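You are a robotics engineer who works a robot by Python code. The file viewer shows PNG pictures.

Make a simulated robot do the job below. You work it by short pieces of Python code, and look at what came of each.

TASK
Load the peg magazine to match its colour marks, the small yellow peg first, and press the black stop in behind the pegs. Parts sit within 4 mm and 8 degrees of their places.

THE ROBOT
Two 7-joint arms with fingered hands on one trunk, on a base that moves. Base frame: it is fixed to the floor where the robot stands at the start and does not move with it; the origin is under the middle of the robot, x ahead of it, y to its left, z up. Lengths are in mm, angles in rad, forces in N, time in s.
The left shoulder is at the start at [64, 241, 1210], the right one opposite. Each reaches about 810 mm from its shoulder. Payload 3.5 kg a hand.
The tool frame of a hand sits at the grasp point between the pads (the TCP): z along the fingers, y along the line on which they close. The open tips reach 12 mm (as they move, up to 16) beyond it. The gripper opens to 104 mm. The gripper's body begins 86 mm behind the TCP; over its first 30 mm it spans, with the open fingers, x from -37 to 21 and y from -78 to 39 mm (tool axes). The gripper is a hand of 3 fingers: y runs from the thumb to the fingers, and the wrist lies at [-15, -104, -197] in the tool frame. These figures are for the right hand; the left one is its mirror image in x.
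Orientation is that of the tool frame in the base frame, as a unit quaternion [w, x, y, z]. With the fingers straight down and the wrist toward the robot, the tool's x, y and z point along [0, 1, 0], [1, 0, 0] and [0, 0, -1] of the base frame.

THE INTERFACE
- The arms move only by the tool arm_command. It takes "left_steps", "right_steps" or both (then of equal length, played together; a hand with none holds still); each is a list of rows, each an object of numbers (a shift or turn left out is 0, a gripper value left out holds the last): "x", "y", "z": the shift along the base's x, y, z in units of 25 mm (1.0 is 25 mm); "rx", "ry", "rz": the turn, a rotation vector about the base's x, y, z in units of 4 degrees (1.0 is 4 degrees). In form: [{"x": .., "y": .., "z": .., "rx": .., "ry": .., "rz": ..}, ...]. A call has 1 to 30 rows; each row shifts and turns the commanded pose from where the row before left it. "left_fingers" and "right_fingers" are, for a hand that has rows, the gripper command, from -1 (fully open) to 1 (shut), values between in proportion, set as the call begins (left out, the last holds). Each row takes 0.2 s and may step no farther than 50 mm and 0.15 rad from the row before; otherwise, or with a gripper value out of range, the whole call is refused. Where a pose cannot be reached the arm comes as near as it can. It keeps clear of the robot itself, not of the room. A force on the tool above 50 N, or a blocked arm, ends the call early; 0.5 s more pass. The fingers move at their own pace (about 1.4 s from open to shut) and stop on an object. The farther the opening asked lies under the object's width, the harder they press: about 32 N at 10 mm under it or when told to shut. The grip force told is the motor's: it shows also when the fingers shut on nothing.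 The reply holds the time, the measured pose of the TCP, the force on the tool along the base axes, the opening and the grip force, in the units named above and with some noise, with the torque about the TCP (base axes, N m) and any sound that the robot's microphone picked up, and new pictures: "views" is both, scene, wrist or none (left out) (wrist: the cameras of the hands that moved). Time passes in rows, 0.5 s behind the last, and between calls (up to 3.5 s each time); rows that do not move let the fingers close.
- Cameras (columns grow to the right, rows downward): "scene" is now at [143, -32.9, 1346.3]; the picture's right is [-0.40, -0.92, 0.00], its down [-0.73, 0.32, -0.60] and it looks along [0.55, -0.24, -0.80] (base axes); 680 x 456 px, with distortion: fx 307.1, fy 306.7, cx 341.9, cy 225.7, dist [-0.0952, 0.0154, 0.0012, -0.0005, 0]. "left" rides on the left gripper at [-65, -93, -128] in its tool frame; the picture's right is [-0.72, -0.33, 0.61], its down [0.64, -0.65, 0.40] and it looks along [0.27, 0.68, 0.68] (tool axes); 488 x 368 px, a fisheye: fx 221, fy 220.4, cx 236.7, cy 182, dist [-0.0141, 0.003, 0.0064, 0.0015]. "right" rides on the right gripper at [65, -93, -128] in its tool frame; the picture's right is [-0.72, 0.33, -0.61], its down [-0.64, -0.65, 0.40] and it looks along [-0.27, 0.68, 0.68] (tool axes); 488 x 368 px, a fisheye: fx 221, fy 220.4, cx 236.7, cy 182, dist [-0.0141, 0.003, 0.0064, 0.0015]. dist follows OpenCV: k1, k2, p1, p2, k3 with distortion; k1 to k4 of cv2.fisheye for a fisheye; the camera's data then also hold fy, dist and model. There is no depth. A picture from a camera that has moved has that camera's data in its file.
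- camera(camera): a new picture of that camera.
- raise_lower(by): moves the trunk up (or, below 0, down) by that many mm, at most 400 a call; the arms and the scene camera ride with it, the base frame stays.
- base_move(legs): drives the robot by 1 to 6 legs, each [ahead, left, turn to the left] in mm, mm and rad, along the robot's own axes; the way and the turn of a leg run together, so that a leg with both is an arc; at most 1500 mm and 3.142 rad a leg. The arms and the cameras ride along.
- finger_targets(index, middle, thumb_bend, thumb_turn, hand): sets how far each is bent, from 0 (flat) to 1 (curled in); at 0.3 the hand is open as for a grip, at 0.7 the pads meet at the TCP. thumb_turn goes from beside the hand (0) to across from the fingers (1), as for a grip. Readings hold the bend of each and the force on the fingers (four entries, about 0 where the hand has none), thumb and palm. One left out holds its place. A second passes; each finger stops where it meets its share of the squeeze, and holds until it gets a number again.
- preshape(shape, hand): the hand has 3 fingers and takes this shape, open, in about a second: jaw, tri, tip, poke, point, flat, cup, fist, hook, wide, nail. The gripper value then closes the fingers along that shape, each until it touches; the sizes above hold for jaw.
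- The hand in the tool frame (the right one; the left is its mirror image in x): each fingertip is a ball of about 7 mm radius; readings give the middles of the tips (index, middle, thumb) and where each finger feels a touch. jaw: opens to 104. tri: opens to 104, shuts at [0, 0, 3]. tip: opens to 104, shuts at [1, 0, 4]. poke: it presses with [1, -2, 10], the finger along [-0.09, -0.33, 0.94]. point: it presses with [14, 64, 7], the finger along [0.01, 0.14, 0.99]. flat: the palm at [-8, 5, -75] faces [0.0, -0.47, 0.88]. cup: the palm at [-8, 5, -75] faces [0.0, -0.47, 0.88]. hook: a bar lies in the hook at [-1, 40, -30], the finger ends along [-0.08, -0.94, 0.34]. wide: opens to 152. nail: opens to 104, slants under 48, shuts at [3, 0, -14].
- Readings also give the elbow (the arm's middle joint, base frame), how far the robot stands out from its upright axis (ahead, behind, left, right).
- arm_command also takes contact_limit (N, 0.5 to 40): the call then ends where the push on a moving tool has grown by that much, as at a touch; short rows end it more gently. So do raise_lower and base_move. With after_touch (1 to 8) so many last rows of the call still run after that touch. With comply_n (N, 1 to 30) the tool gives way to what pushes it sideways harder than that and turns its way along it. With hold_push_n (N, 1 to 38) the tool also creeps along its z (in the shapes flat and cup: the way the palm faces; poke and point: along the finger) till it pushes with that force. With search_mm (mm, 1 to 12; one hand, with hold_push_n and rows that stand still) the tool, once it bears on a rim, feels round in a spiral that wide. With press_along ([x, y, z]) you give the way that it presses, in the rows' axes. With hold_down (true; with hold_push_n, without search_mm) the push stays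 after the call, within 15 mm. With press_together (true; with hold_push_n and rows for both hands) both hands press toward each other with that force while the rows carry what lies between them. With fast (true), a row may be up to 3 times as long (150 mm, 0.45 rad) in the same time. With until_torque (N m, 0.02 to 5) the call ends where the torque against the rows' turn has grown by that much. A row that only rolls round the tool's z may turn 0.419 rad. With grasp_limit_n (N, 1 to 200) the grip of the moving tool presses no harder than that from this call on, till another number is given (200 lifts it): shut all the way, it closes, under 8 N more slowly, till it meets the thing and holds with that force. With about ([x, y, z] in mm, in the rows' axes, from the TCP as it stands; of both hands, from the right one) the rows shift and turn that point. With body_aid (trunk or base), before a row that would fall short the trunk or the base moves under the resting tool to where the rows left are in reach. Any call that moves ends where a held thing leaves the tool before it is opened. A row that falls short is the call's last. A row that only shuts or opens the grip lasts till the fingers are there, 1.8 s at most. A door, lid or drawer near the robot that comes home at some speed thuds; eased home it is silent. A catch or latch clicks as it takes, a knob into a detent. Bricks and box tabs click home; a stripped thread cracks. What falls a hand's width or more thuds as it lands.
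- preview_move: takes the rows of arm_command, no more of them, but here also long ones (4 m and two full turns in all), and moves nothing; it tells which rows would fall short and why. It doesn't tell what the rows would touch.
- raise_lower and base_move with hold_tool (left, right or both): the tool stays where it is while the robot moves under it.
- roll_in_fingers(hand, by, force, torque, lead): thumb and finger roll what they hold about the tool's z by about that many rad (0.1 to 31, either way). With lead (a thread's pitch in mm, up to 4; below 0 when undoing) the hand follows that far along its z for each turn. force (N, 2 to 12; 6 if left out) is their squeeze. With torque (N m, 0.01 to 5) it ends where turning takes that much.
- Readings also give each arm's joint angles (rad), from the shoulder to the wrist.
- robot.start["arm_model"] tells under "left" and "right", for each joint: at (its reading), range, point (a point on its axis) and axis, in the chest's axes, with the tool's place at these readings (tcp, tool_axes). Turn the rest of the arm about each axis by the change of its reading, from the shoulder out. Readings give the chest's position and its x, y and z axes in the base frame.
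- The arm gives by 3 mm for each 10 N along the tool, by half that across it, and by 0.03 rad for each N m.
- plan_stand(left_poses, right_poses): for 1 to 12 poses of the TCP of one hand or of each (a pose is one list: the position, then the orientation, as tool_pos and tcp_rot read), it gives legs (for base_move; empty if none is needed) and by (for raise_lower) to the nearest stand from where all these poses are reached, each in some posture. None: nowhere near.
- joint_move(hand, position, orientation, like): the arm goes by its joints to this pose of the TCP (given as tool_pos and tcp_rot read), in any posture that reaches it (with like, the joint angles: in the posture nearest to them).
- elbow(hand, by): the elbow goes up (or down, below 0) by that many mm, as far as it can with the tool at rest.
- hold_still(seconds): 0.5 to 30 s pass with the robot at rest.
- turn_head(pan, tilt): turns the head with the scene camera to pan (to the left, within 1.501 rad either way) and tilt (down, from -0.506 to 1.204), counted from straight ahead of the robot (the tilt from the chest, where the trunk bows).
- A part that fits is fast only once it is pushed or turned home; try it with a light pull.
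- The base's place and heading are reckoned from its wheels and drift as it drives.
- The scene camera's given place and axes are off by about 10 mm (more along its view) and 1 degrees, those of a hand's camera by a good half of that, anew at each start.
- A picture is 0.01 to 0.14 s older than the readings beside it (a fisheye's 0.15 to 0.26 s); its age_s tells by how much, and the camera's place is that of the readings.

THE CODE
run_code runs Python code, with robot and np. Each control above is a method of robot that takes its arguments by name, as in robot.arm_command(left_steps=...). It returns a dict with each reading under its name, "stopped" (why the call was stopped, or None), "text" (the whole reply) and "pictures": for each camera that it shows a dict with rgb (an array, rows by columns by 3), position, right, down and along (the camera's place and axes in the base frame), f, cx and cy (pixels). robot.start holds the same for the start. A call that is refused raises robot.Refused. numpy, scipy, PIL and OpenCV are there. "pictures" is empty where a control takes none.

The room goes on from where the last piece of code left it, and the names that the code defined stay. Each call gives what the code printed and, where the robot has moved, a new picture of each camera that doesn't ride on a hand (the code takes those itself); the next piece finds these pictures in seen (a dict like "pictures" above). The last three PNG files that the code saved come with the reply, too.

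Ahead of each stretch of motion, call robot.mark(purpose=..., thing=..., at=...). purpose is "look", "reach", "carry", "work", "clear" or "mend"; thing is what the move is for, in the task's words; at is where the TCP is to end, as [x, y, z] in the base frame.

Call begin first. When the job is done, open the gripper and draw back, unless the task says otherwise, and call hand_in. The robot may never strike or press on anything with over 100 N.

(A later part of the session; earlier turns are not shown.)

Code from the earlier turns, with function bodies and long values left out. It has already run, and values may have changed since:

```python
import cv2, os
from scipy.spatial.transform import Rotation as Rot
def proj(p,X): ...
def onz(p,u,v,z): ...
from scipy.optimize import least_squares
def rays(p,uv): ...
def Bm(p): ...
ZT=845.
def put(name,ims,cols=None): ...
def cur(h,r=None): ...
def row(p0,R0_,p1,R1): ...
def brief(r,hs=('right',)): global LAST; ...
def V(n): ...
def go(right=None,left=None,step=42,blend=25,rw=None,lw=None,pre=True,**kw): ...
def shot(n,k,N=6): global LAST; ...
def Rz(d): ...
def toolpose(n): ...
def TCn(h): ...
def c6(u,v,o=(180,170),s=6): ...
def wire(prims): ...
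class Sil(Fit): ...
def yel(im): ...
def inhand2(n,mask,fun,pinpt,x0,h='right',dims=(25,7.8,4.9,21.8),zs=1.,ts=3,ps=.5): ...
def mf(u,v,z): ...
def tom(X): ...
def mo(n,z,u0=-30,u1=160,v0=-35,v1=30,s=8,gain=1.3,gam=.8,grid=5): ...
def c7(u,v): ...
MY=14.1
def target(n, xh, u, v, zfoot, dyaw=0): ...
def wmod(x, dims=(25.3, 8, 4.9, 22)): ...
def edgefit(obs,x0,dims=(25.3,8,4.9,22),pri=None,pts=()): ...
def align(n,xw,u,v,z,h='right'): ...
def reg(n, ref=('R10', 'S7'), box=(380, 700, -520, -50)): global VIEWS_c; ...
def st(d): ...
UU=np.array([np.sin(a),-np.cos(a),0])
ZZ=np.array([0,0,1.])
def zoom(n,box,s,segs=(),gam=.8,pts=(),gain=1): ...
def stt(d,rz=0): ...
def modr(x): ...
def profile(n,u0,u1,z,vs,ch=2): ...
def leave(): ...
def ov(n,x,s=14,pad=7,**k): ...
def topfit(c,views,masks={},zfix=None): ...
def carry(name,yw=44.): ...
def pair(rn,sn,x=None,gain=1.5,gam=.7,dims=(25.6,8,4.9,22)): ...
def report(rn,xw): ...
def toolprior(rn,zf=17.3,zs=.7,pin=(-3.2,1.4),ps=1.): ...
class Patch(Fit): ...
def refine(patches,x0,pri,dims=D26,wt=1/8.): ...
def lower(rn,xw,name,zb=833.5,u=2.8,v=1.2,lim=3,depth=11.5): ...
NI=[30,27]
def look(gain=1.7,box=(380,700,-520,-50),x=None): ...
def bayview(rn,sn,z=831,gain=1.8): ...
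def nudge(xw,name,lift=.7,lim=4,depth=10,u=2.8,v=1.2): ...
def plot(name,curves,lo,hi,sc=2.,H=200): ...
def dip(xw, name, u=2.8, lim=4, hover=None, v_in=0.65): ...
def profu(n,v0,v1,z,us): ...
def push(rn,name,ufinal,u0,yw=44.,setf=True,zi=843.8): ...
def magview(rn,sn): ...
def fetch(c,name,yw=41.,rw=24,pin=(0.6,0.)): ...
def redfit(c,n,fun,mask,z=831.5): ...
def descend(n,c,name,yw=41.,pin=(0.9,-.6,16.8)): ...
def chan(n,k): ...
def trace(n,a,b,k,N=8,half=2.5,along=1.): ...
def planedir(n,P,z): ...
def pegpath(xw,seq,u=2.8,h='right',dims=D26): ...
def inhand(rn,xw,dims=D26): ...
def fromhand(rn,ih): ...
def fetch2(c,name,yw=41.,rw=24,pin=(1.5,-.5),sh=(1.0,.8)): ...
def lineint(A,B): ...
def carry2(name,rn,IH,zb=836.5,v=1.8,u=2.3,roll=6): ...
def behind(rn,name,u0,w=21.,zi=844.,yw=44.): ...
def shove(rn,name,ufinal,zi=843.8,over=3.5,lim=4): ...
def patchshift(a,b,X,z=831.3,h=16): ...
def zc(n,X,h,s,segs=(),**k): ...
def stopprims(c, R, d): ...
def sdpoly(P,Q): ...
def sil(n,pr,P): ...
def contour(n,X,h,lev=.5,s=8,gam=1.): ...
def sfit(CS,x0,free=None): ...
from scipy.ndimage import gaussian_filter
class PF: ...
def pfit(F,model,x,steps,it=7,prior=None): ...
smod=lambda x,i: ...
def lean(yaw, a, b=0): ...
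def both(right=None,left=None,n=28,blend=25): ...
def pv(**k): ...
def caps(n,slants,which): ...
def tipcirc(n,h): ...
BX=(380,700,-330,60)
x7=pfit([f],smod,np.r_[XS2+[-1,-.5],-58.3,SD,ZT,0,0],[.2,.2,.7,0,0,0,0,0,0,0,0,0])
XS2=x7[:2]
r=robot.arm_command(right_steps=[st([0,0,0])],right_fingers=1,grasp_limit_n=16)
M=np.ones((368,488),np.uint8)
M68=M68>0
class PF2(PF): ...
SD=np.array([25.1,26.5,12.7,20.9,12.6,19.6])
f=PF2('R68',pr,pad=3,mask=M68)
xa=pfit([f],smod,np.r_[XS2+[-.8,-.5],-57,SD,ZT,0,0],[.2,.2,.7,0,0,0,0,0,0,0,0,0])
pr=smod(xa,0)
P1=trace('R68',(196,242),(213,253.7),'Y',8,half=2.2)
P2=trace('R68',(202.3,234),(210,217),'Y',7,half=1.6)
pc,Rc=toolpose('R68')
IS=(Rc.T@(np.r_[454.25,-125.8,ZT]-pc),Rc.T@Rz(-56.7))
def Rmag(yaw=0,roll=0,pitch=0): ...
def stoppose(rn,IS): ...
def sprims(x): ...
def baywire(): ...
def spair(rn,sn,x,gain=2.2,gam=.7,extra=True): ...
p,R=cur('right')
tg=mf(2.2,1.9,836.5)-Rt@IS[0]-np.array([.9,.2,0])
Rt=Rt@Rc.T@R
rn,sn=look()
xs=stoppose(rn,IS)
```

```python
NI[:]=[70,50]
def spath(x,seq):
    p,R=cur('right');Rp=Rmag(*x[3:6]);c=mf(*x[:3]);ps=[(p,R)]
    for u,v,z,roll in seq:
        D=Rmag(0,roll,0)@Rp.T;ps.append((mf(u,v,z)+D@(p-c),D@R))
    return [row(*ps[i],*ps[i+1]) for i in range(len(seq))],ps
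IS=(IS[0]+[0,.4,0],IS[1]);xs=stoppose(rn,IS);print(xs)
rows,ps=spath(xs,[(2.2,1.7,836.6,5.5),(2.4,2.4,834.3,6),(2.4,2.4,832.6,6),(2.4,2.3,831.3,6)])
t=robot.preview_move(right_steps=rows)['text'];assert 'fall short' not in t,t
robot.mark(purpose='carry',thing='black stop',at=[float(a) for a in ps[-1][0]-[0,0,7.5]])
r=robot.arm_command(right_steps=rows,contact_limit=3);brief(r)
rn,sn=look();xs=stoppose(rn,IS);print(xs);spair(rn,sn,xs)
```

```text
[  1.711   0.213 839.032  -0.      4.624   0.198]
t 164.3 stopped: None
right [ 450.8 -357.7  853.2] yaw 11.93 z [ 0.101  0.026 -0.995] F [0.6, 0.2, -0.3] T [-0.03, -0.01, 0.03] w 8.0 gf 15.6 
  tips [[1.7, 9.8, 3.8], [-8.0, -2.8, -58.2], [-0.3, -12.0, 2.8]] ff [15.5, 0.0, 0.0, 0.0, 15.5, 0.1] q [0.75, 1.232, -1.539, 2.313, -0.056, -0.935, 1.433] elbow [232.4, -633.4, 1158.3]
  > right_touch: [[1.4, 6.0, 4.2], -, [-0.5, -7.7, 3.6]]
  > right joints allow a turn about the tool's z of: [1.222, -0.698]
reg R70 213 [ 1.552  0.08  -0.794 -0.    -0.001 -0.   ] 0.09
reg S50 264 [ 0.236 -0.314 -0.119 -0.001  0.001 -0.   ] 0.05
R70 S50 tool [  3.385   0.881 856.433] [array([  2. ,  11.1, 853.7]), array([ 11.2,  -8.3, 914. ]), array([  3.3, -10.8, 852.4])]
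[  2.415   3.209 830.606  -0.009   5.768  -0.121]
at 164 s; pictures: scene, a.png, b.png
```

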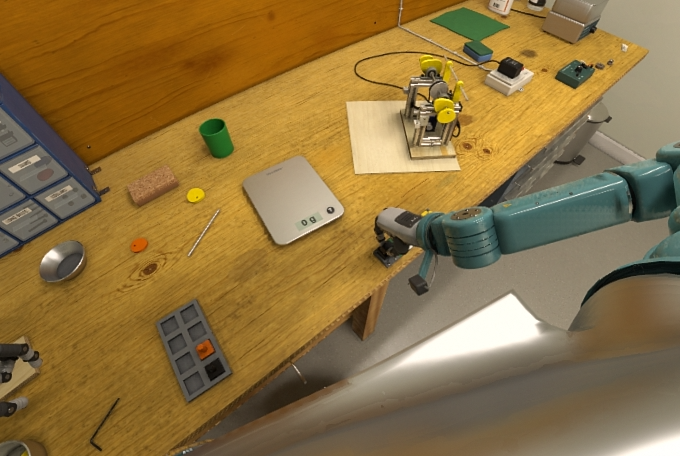

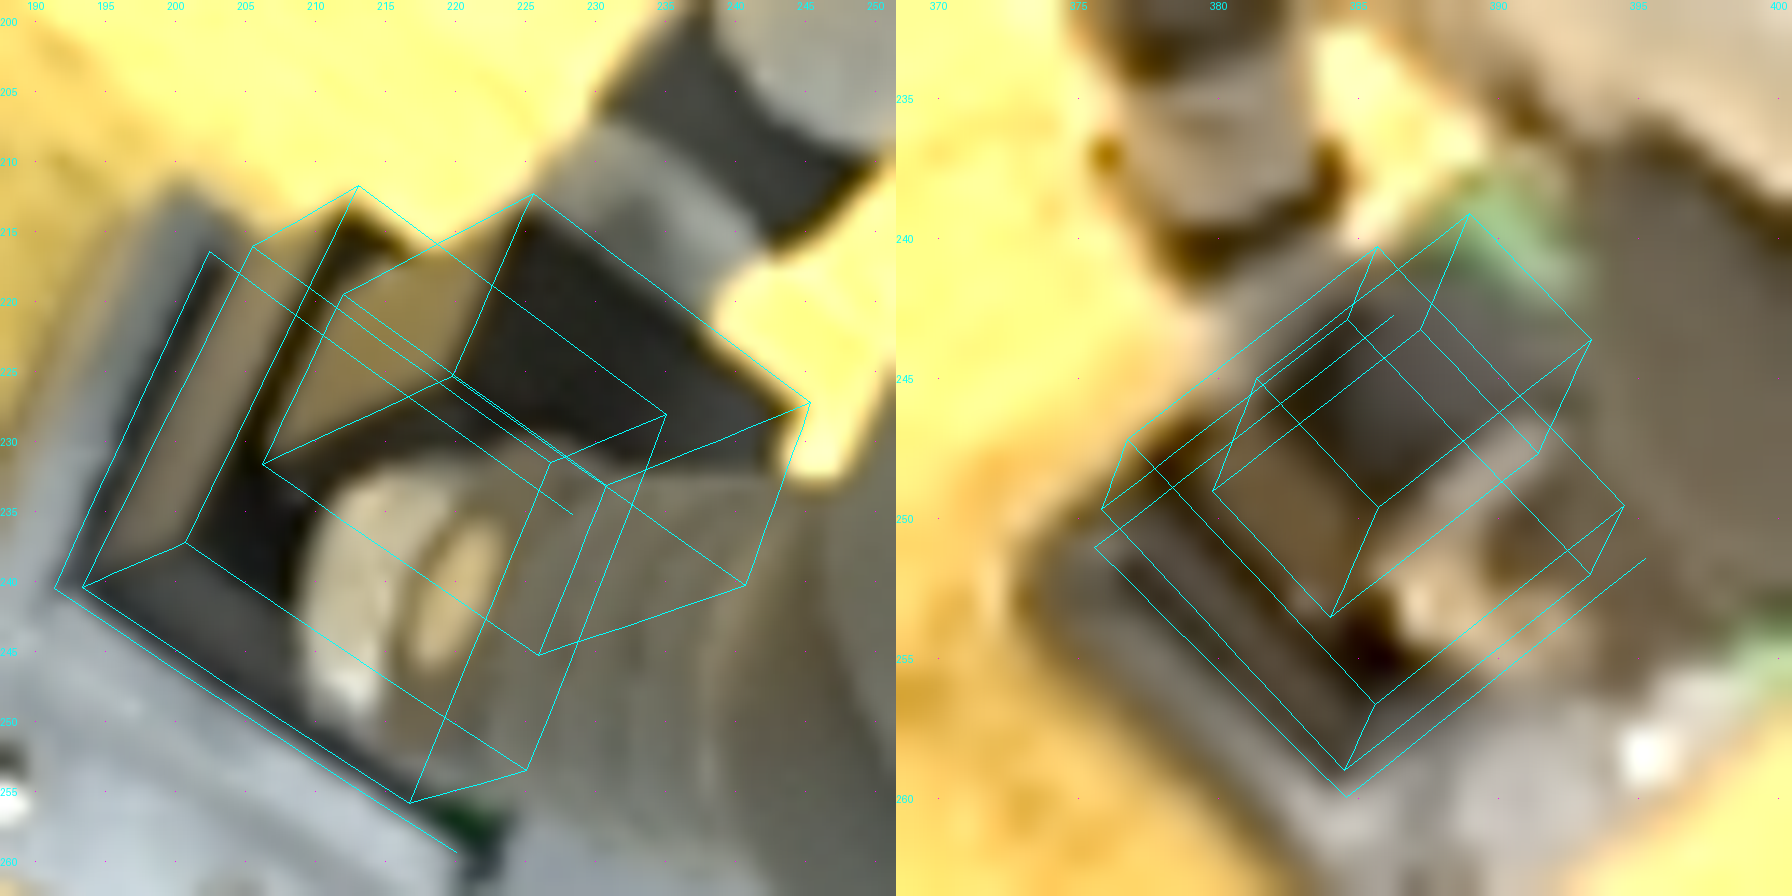

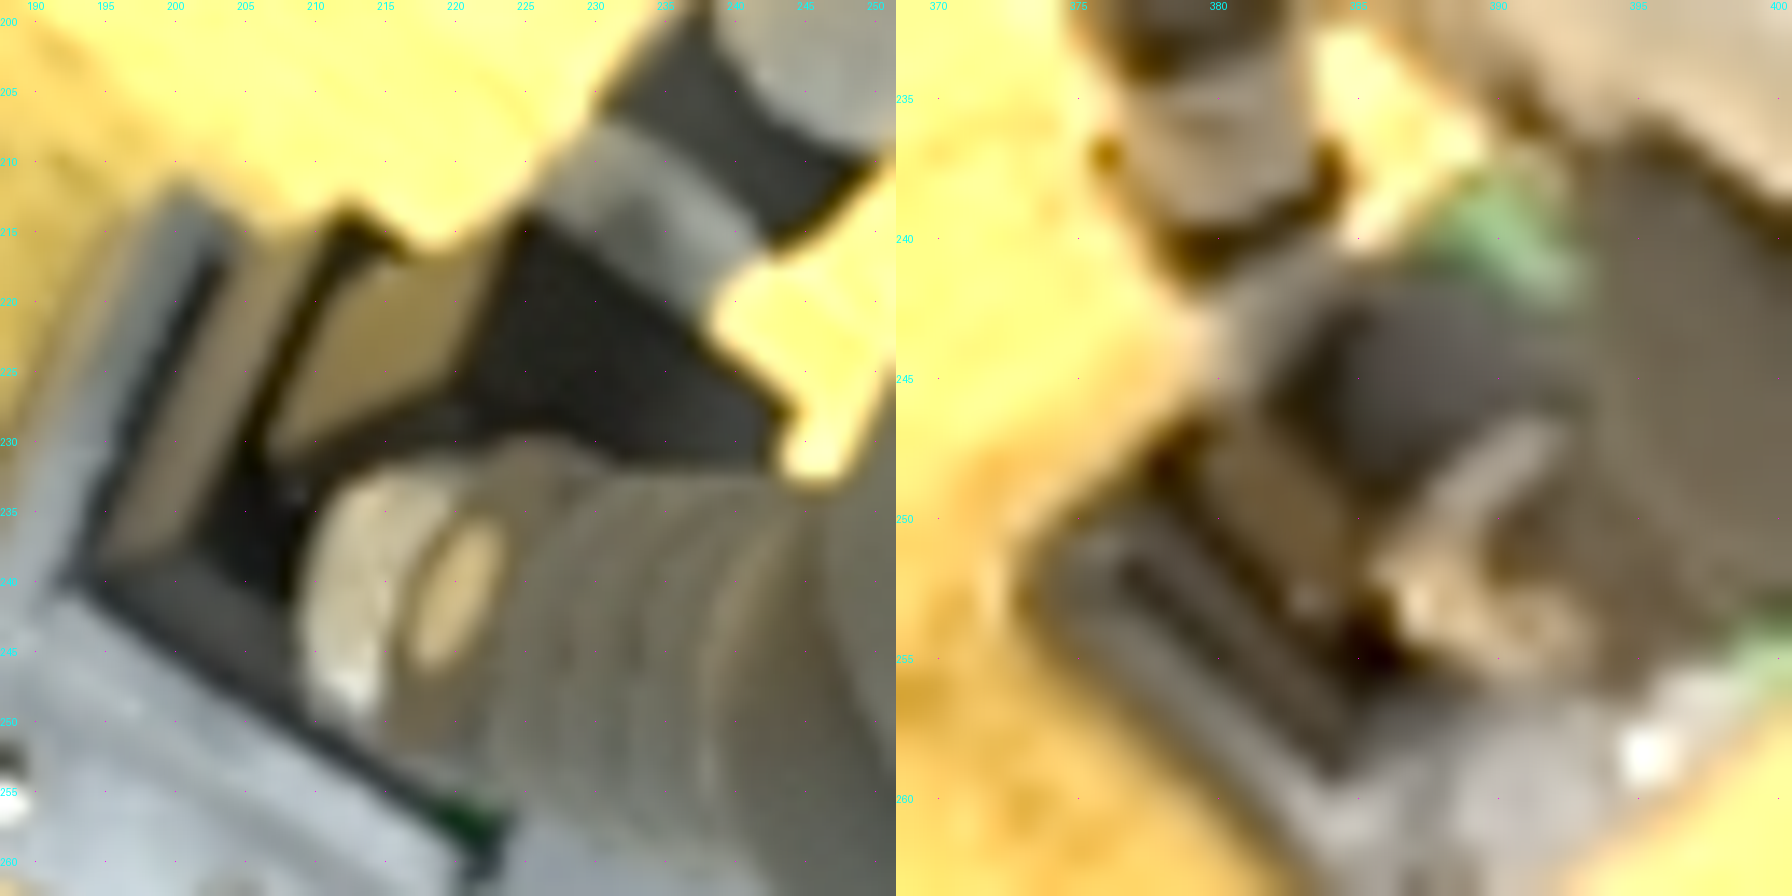

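```python
rows,ps=spath(xs,[(2.5,2.,830.6,5.8),(2.6,.9,830.5,5.8),(2.6,.75,829.7,5.4),(2.6,.85,828.6,4.3),(2.6,1.,827.3,3),(2.6,1.15,826,1.7),(2.6,1.25,824.8,.5),(2.6,1.25,823.6,0)])
robot.mark(purpose='work',thing='black stop',at=[float(a) for a in ps[-1][0]])
r=robot.arm_command(right_steps=rows,contact_limit=7);brief(r)
rn,sn=look();xs=stoppose(rn,IS);print(xs);spair(rn,sn,xs)
```

```text
t 166.4 stopped: stopped in row 8 (right hand): the force on the tool changed by as much as was asked; the commanded pose now lies on the row's line, as far along as the tool got
right [ 453.  -357.9  852.2] yaw 12.01 z [ 0.037  0.011 -0.999] F [-0.2, 0.0, 1.3] T [-0.02, -0.05, 0.02] w 9.8 gf 15.3 
  tips [[1.7, 9.8, 3.8], [-8.0, -3.0, -59.0], [0.6, -13.3, 2.6]] ff [15.7, 0.0, 0.1, 0.0, 15.7, 0.1] q [0.796, 1.218, -1.536, 2.299, 0.084, -0.946, 1.354] elbow [239.1, -628.9, 1158.4]
  > right_touch: [[0.9, 6.5, 4.1], -, [0.5, -8.3, 3.2]]
  > right joints allow a turn about the tool's z of: [1.222, -0.698]
  > stopped in row 8 (right hand): the force on the tool changed by as much as was asked; the commanded pose now lies on the row's line, as far along as the tool got
reg R71 213 [ 0.064  0.493 -1.351  0.    -0.    -0.002] 0.09
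reg S51 259 [ 0.241 -0.308 -0.147 -0.001  0.001 -0.   ] 0.05
R71 S51 tool [  4.202   1.326 853.451] [array([  2.8,  11.3, 850. ]), array([ 12.2,  -4.2, 912.3]), array([  3.1, -11.8, 850.3])]
[  3.145   1.927 827.53    0.088   1.949   0.072]
at 166 s; pictures: scene, a.png, b.png
```

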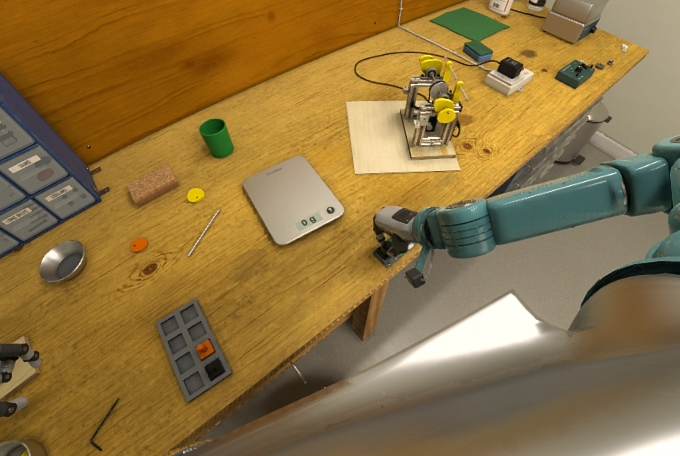

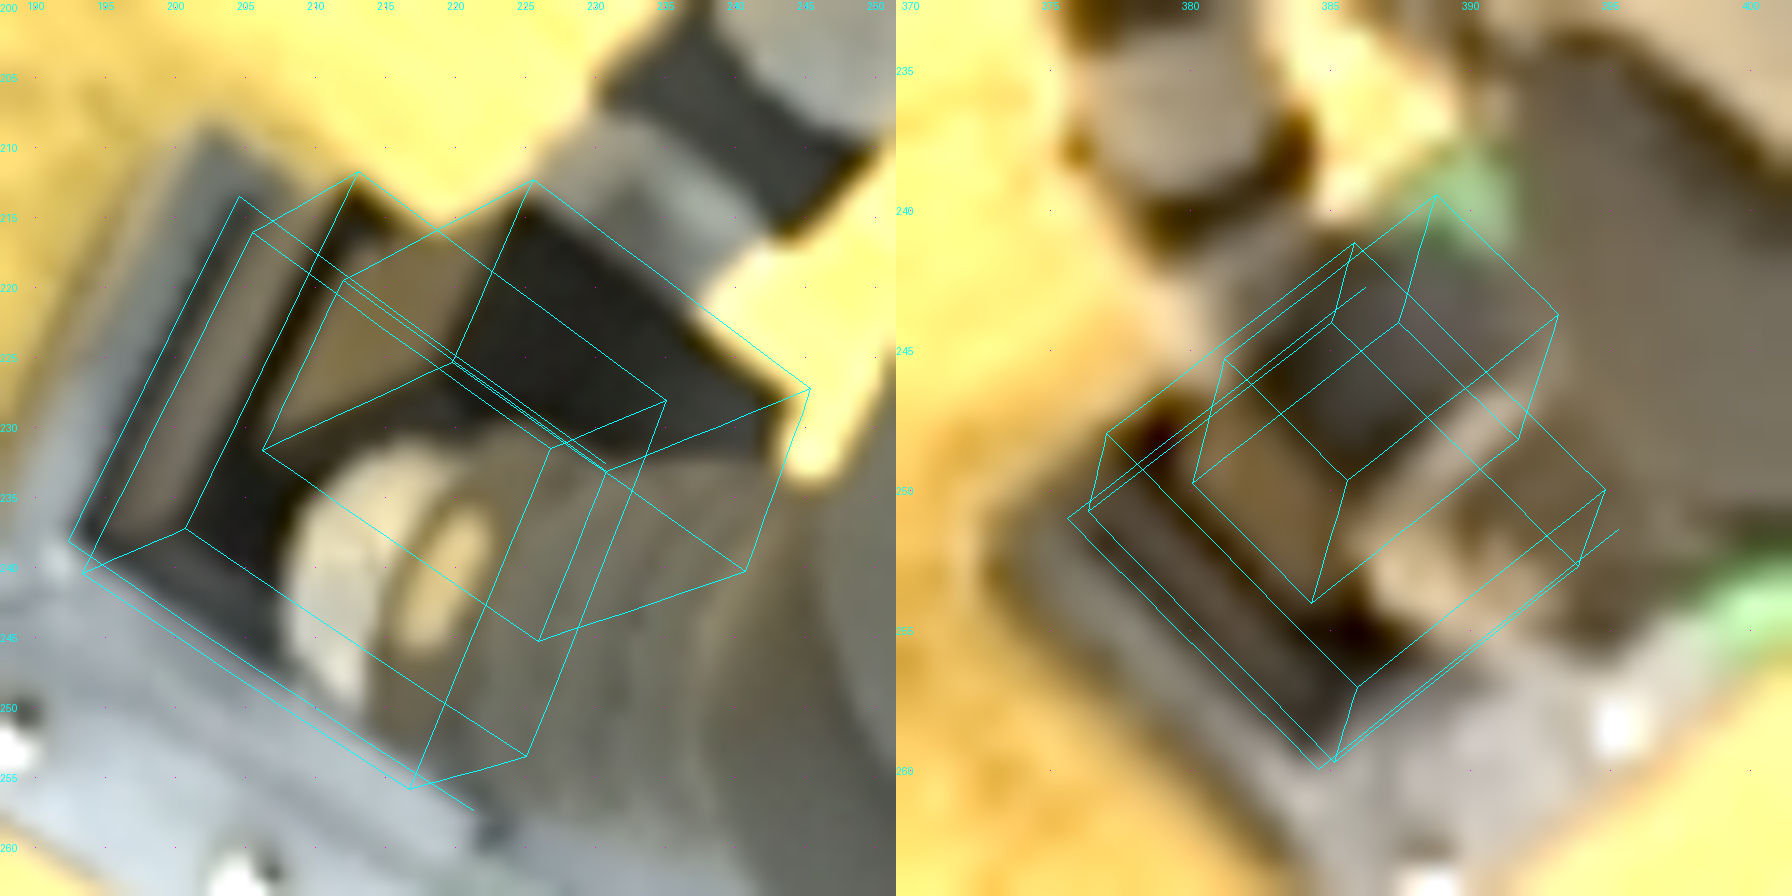

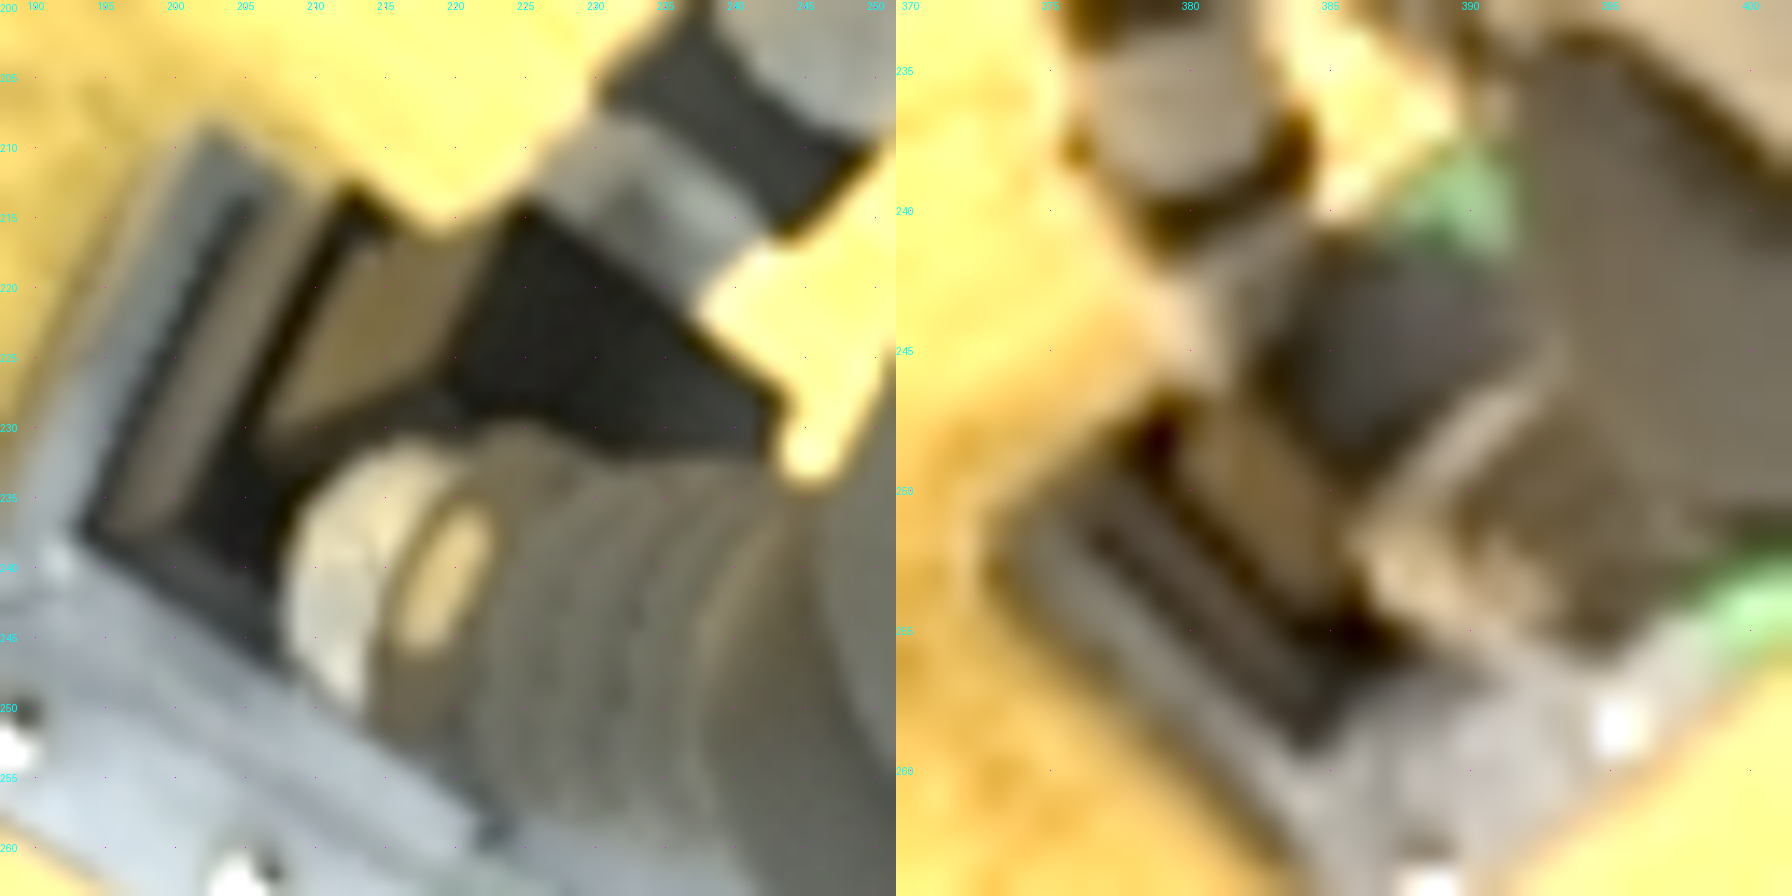

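```python
rows,ps=spath(xs,[(3.,1.7,826.8,.6),(3.,1.5,825.5,-.5),(3.,1.5,824,-.6),(3.,1.5,822.5,-.6),(3.,1.5,821,-.6),(3.,1.5,819.5,-.6),(3.,1.5,818,-.6),(3.,1.5,817,-.6)])
robot.mark(purpose='work',thing='black stop',at=[float(a) for a in ps[3][0]])
r=robot.arm_command(right_steps=rows,contact_limit=24,right_fingers=1,grasp_limit_n=28);brief(r)
rn,sn=look();xs=stoppose(rn,IS);print(xs);spair(rn,sn,[3,1.25,823.8,0,0,0])
```

```text
t 168.7 stopped: stopped in row 8 (right hand): the force on the tool changed by as much as was asked; the commanded pose now lies on the row's line, as far along as the tool got
right [ 455.  -356.8  853.4] yaw 12.34 z [-0.019 -0.008 -1.   ] F [0.4, -0.1, 3.6] T [0.02, -0.02, 0.03] w 6.9 gf 27.5 
  tips [[1.0, 9.1, 4.3], [-8.0, -3.0, -59.0], [0.9, -13.3, 3.7]] ff [27.7, 0.0, 0.0, 0.0, 26.5, 0.0] q [0.836, 1.199, -1.527, 2.286, 0.211, -0.974, 1.279] elbow [244.3, -624.1, 1157.8]
  > right_touch: [[1.0, 5.6, 3.5], -, [0.3, -8.0, 2.5]]
  > right joints allow a turn about the tool's z of: [1.745, -0.698]
  > stopped in row 8 (right hand): the force on the tool changed by as much as was asked; the commanded pose now lies on the row's line, as far along as the tool got
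reg R72 214 [0.589 0.231 0.342 0.002 0.001 0.   ] 0.1
reg S52 256 [ 0.187 -0.258 -0.115 -0.001  0.001 -0.   ] 0.05
R72 S52 tool [  3.607   2.73  853.832] [array([  2.9,  11.8, 849.3]), array([ 11.5,   0.7, 912.9]), array([  2.3, -10.6, 850.4])]
[  2.615   1.808 827.918   0.277  -1.41   -0.069]
at 169 s; pictures: scene, a.png, b.png
```

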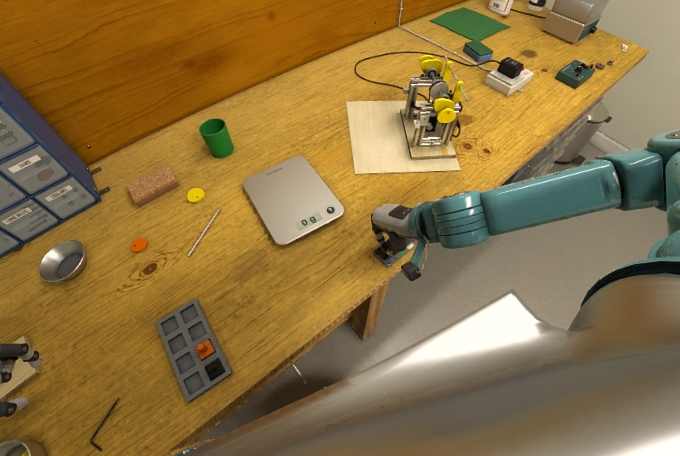

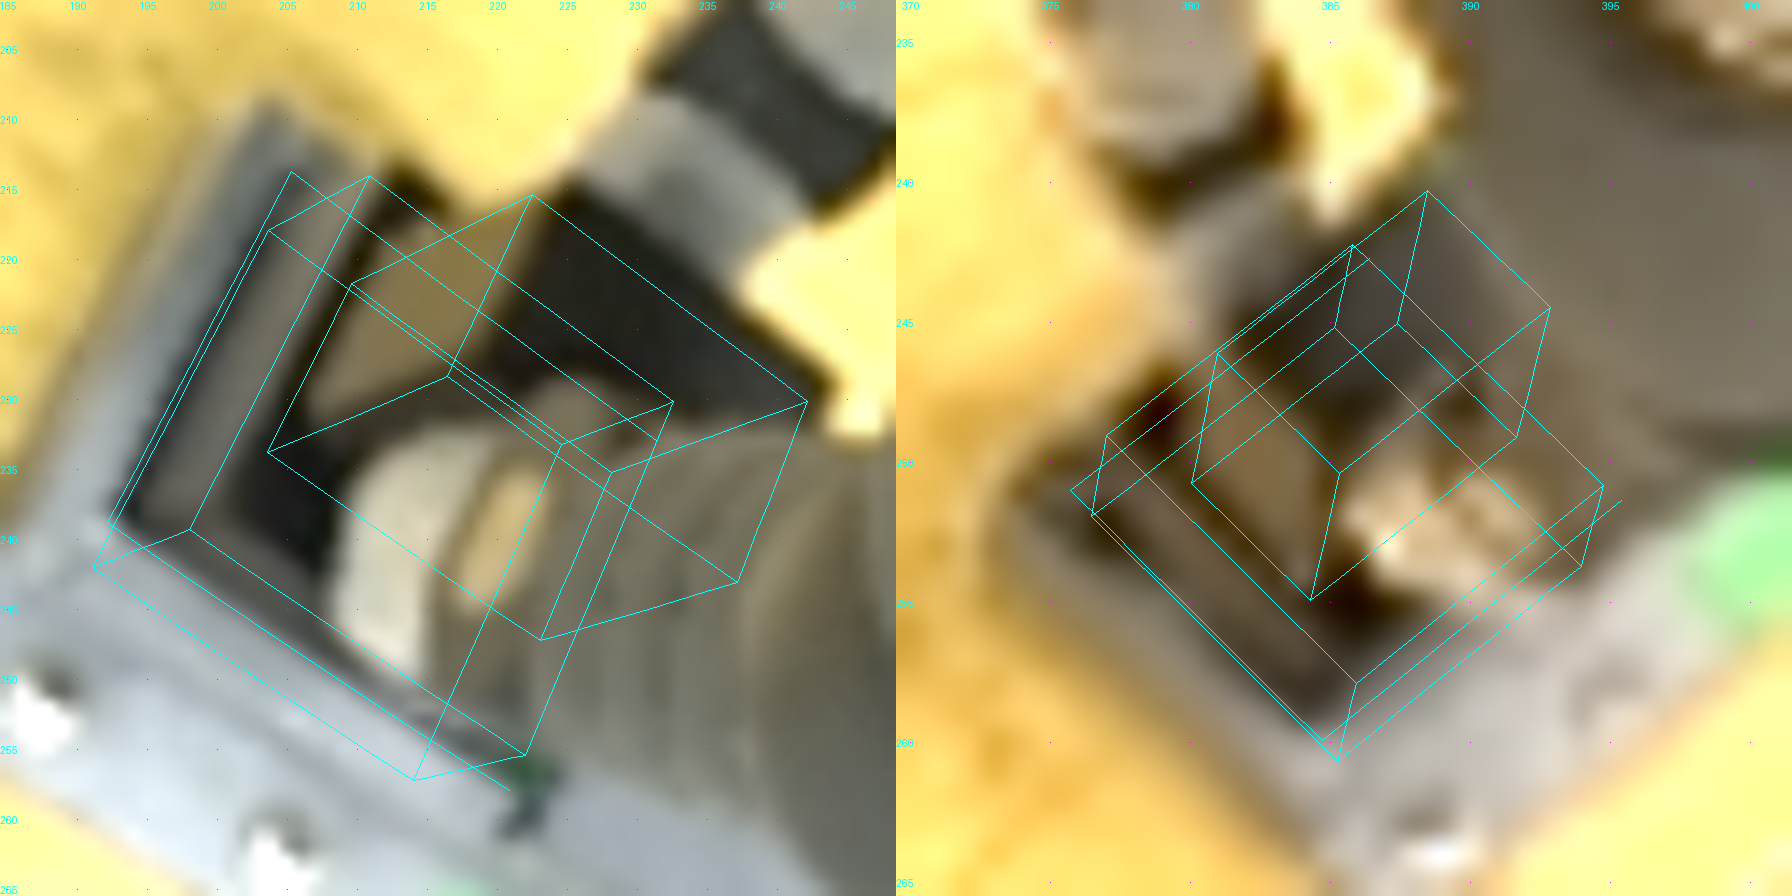

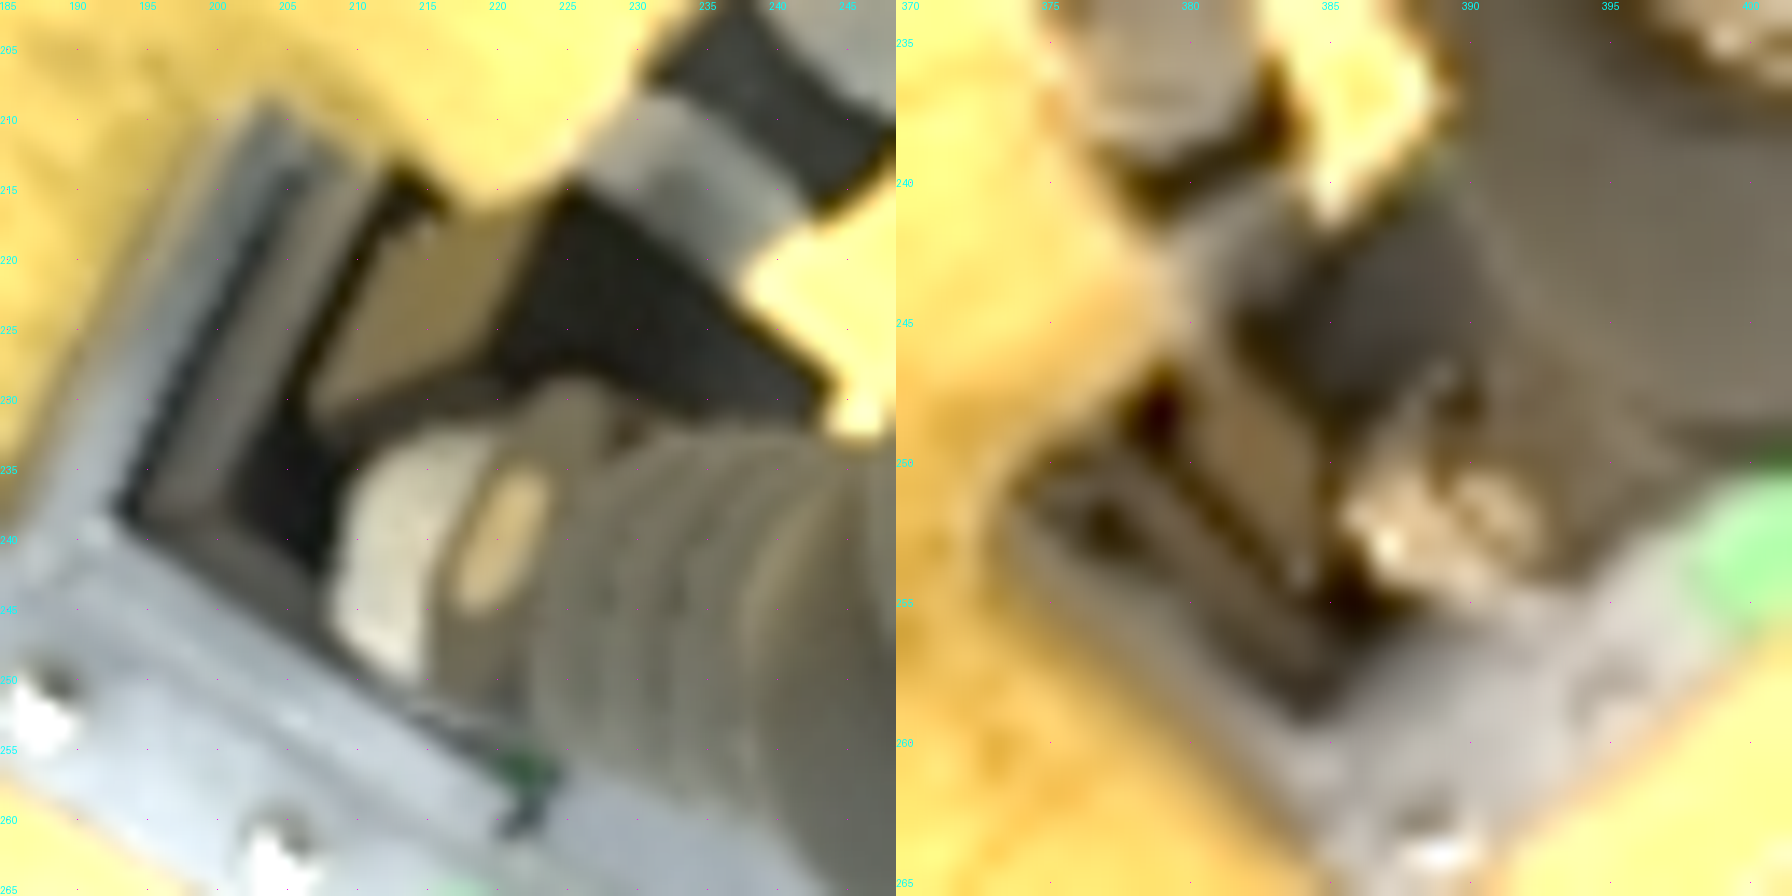

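```python
def sedges(n,x):
    pr=sprims(x) if len(x)==6 else x;o={}
    def E_(k,a,b): _,c,R,h=pr[k];return np.array([c+R@(h*a),c+R@(h*b)])
    return {'h_ft':E_(1,(-1,1,1),(1,1,1)),'h_lt':E_(1,(-1,-1,1),(-1,1,1)),'h_lb':E_(1,(-1,-1,-1),(-1,1,-1)),'h_nv':E_(1,(-1,-1,-1),(-1,-1,1)),'h_fv':E_(1,(-1,1,-1),(-1,1,1)),'f_lt':E_(0,(-1,-1,1),(-1,1,1)),'f_nt':E_(0,(-1,-1,1),(1,-1,1)),'f_ft':E_(0,(-1,1,1),(1,1,1))}
RNG={'h_ft':[(.1,.3),(.72,.9)],'h_lt':[(.25,.8)],'h_lb':[(.25,.75)],'h_nv':[(.2,.75)],'h_fv':[(.6,.8)],'f_lt':[(.2,.75)],'f_nt':[(.1,.24)],'f_ft':[(.08,.14)]}
def meas(n,pr):
    out={}
    for k,e in sedges(n,pr).items():
        P=[]
        for a,b in RNG[k]:
            A,B=proj(V(n),np.array([e[0]+(e[1]-e[0])*a,e[0]+(e[1]-e[0])*b]));P.append(trace(n,A,B,'Y',max(2,int(np.linalg.norm(B-A)/2)),half=1.4 if k in('h_lb','f_lt') else 2.2,along=.6))
        out[k]=np.vstack(P)
    return out
def eres(n,pr,M):
    p=V(n);o={}
    for k,e in sedges(n,pr).items():
        nn=np.cross(e[0]-p['position'],e[1]-p['position']);nn/=np.linalg.norm(nn);o[k]=(rays(p,M[k])@Bm(p).T)@nn*p['f']
    return o
pr68=stopprims(np.r_[454.25,-125.8,ZT],Rz(-56.7),SD);BIAS={k:v.mean() for k,v in eres('R68',pr68,meas('R68',pr68)).items()};print({k:round(v,2) for k,v in BIAS.items()})
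def sfit6(n,x0,zs=.5):
    x=np.array(x0,float)
    for _ in range(3):
        M=meas(n,sprims(x))
        f=lambda y:np.r_[np.concatenate([(v-BIAS[k])/.25/np.sqrt(len(v)/2) for k,v in eres(n,sprims(y),M).items()]),(y[2]-x0[2])/zs,(y[3]-x0[3])/2]
        s=least_squares(f,x,loss='soft_l1');x=s.x
    print(n,x.round(2),'sd',np.sqrt(np.diag(np.linalg.inv(s.jac.T@s.jac))).round(2),{k:round(v.mean()-BIAS[k],2) for k,v in eres(n,sprims(x),M).items()});return x
for n in ('R64','R70','R71','R72'):
    x0=stoppose(n,IS);print('  by hand',x0.round(2));xf=sfit6(n,x0)
spair(rn,sn,xf)
```

```text
{'h_ft': np.float64(0.38), 'h_lt': np.float64(-0.64), 'h_lb': np.float64(0.03), 'h_nv': np.float64(-0.06), 'h_fv': np.float64(0.54), 'f_lt': np.float64(-0.26), 'f_nt': np.float64(0.76), 'f_ft': np.float64(0.67)}
  by hand [  1.71   0.21 839.03  -0.     4.62   0.2 ]
R64 [  1.41   0.18 838.66   0.35   3.78   0.71] sd [0.33 0.57 0.6  0.75 0.68 0.6 ] {'h_ft': np.float64(0.16), 'h_lt': np.float64(-0.05), 'h_lb': np.float64(-0.07), 'h_nv': np.float64(-0.0), 'h_fv': np.float64(0.02), 'f_lt': np.float64(0.06), 'f_nt': np.float64(-0.18), 'f_ft': np.float64(0.03)}
  by hand [  2.42   3.21 830.61  -0.01   5.77  -0.12]
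R70 [  2.16   3.33 830.12   0.42   5.02   0.42] sd [0.35 0.67 0.7  0.75 0.68 0.59] {'h_ft': np.float64(0.17), 'h_lt': np.float64(-0.07), 'h_lb': np.float64(-0.07), 'h_nv': np.float64(0.03), 'h_fv': np.float64(0.02), 'f_lt': np.float64(0.05), 'f_nt': np.float64(-0.26), 'f_ft': np.float64(0.04)}
  by hand [  3.15   1.93 827.53   0.09   1.95   0.07]
R71 [  2.62   2.58 827.29   0.07   3.63   0.37] sd [0.31 0.48 0.52 0.73 0.64 0.59] {'h_ft': np.float64(0.1), 'h_lt': np.float64(-0.02), 'h_lb': np.float64(0.04), 'h_nv': np.float64(0.02), 'h_fv': np.float64(-0.06), 'f_lt': np.float64(-0.02), 'f_nt': np.float64(-0.19), 'f_ft': np.float64(0.04)}
  by hand [  2.61   1.81 827.92   0.28  -1.41  -0.07]
R72 [  2.34   2.14 827.89   0.37   0.66   0.26] sd [0.29 0.4  0.46 0.74 0.66 0.55] {'h_ft': np.float64(0.03), 'h_lt': np.float64(0.01), 'h_lb': np.float64(-0.11), 'h_nv': np.float64(-0.02), 'h_fv': np.float64(0.01), 'f_lt': np.float64(0.11), 'f_nt': np.float64(0.01), 'f_ft': np.float64(-0.02)}
at 169 s; pictures: a.png, b.png
```

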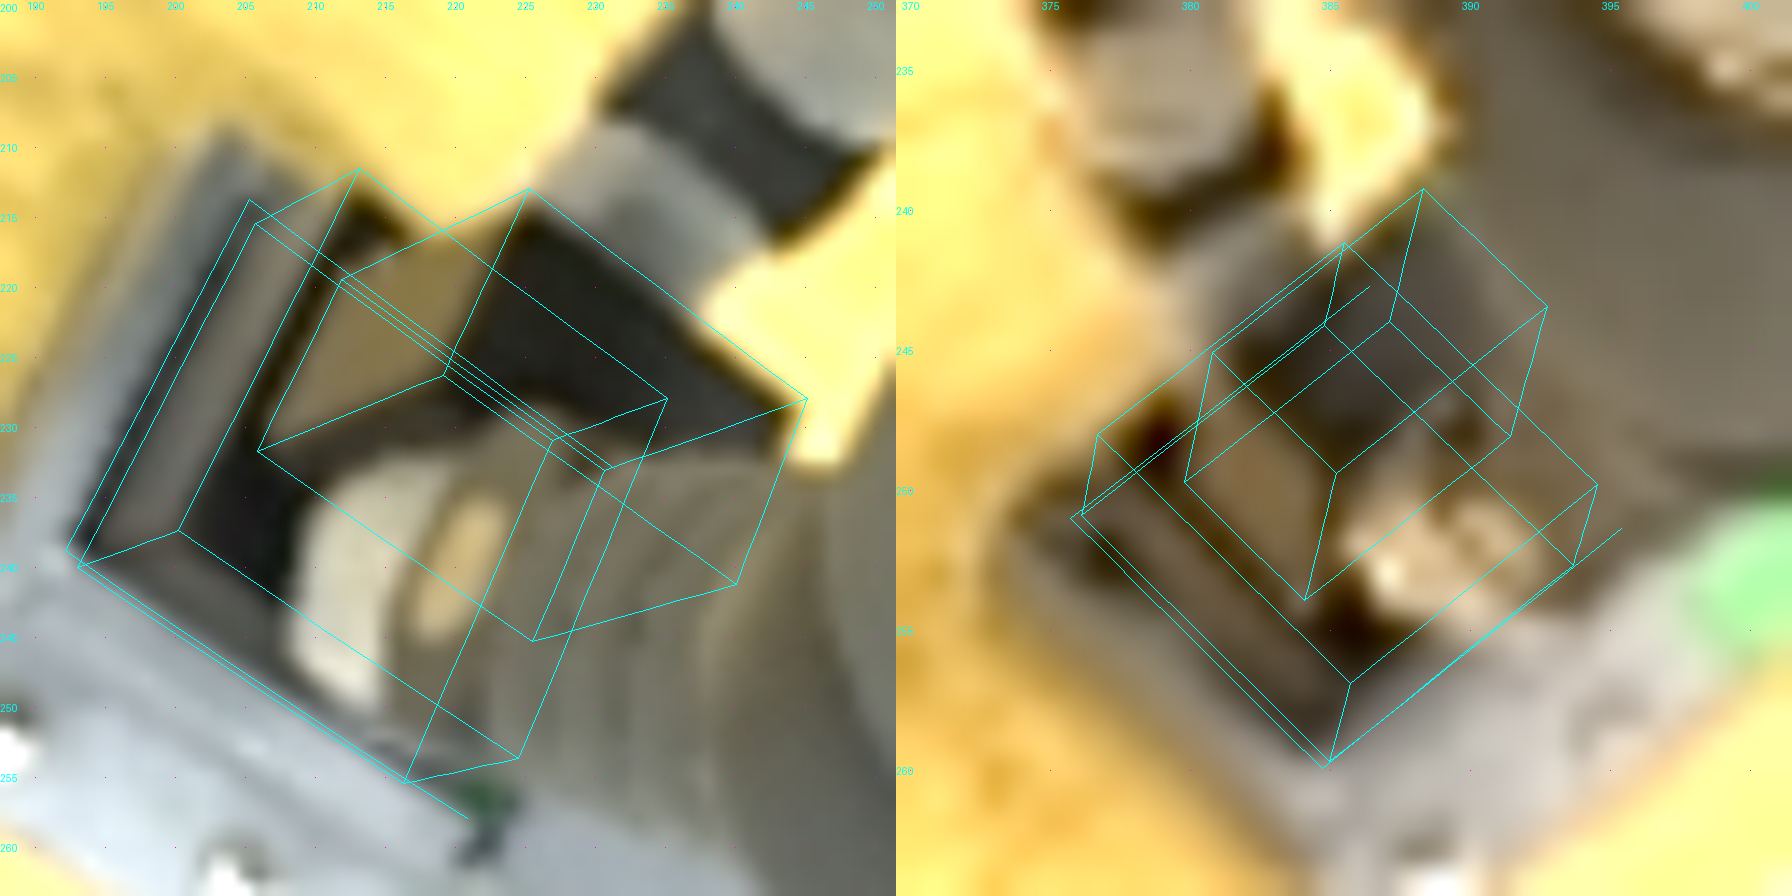

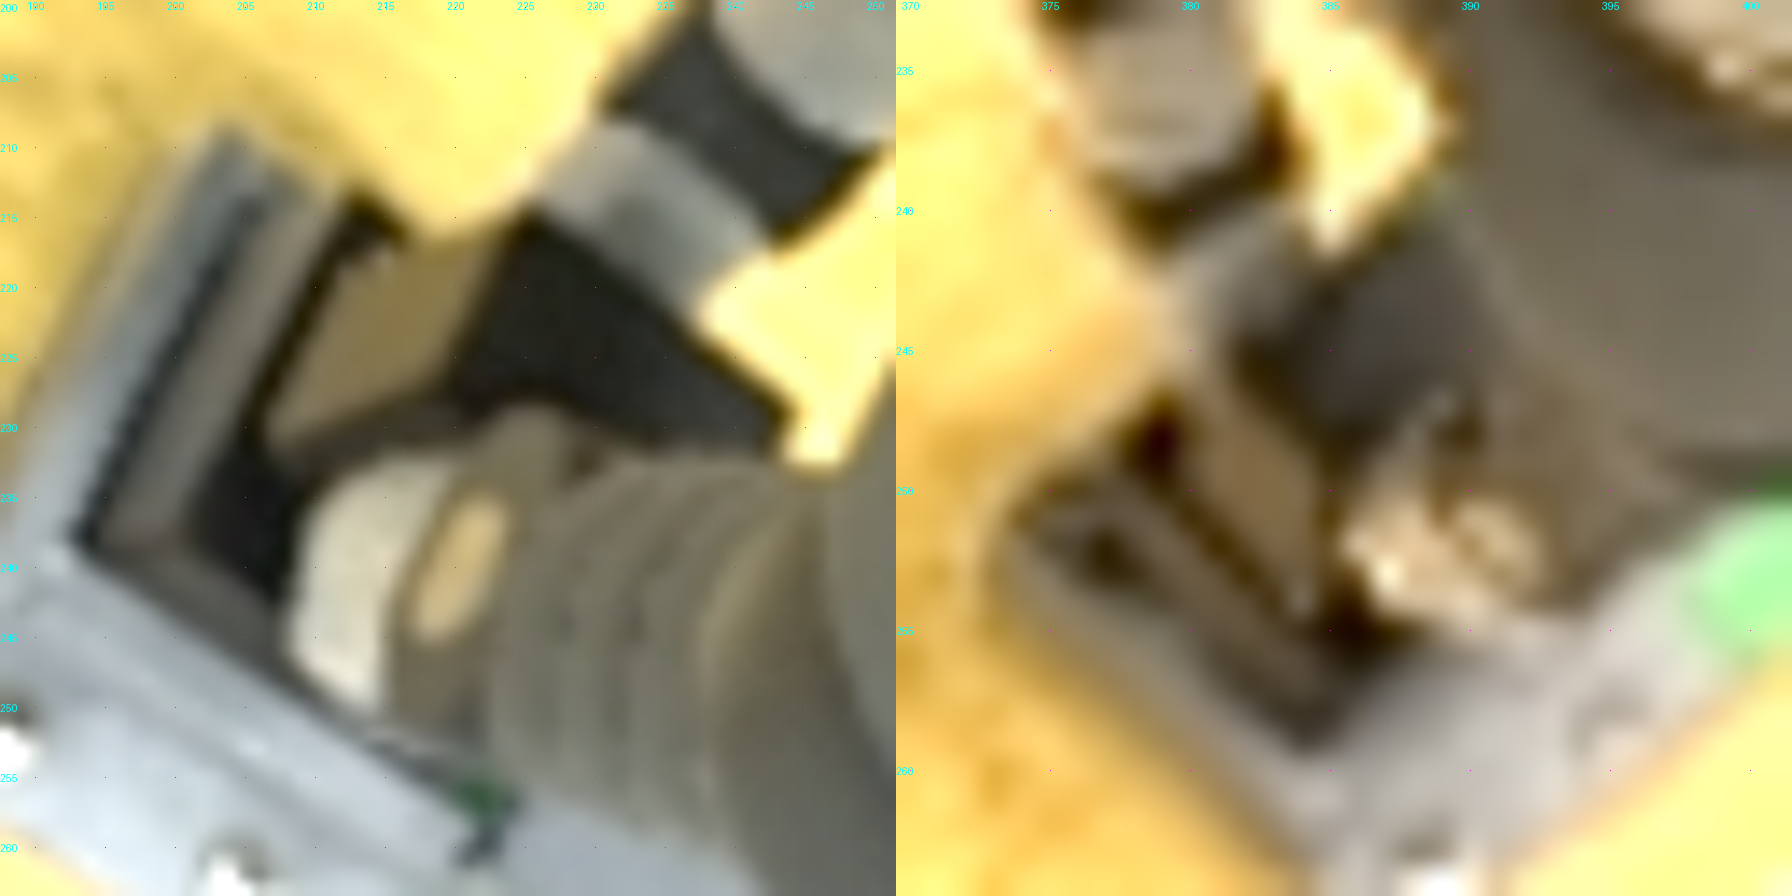

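```python
for n in ('R48','R56','R63','R64','R70','R71','R72','S42','S46','S52'): print(n,tom(V(n)['position']).round(0))
put('a.png',[mo(n,831,u0=-22,u1=28,v0=-24,v1=24,s=12,gain=g) for n,g in (('R48',1.4),('R56',1.4),('R63',1.4),('R64',1.4),('R72',1.6),('S42',1.5))],3)
put('b.png',[zc(n,mf(2,1,828),30,14,baywire(),gain=1.7,gam=.8) for n in ('R56','R63')])
put('c.png',[zc(n,mf(2,1,832),30,14,gain=2.6,gam=.8) for n in ('R70','R71','R72','R68')],2)
```

```text
R48 [  77. -113.  984.]
R56 [  47. -123.  984.]
R63 [  19. -125.  981.]
R64 [ -64. -100.  992.]
R70 [ -64. -100.  981.]
R71 [-63. -91. 985.]
R72 [-63. -82. 990.]
S42 [-251. -176. 1392.]
S46 [-251. -176. 1391.]
S52 [-251. -176. 1393.]
at 169 s; pictures: a.png, b.png, c.png
```

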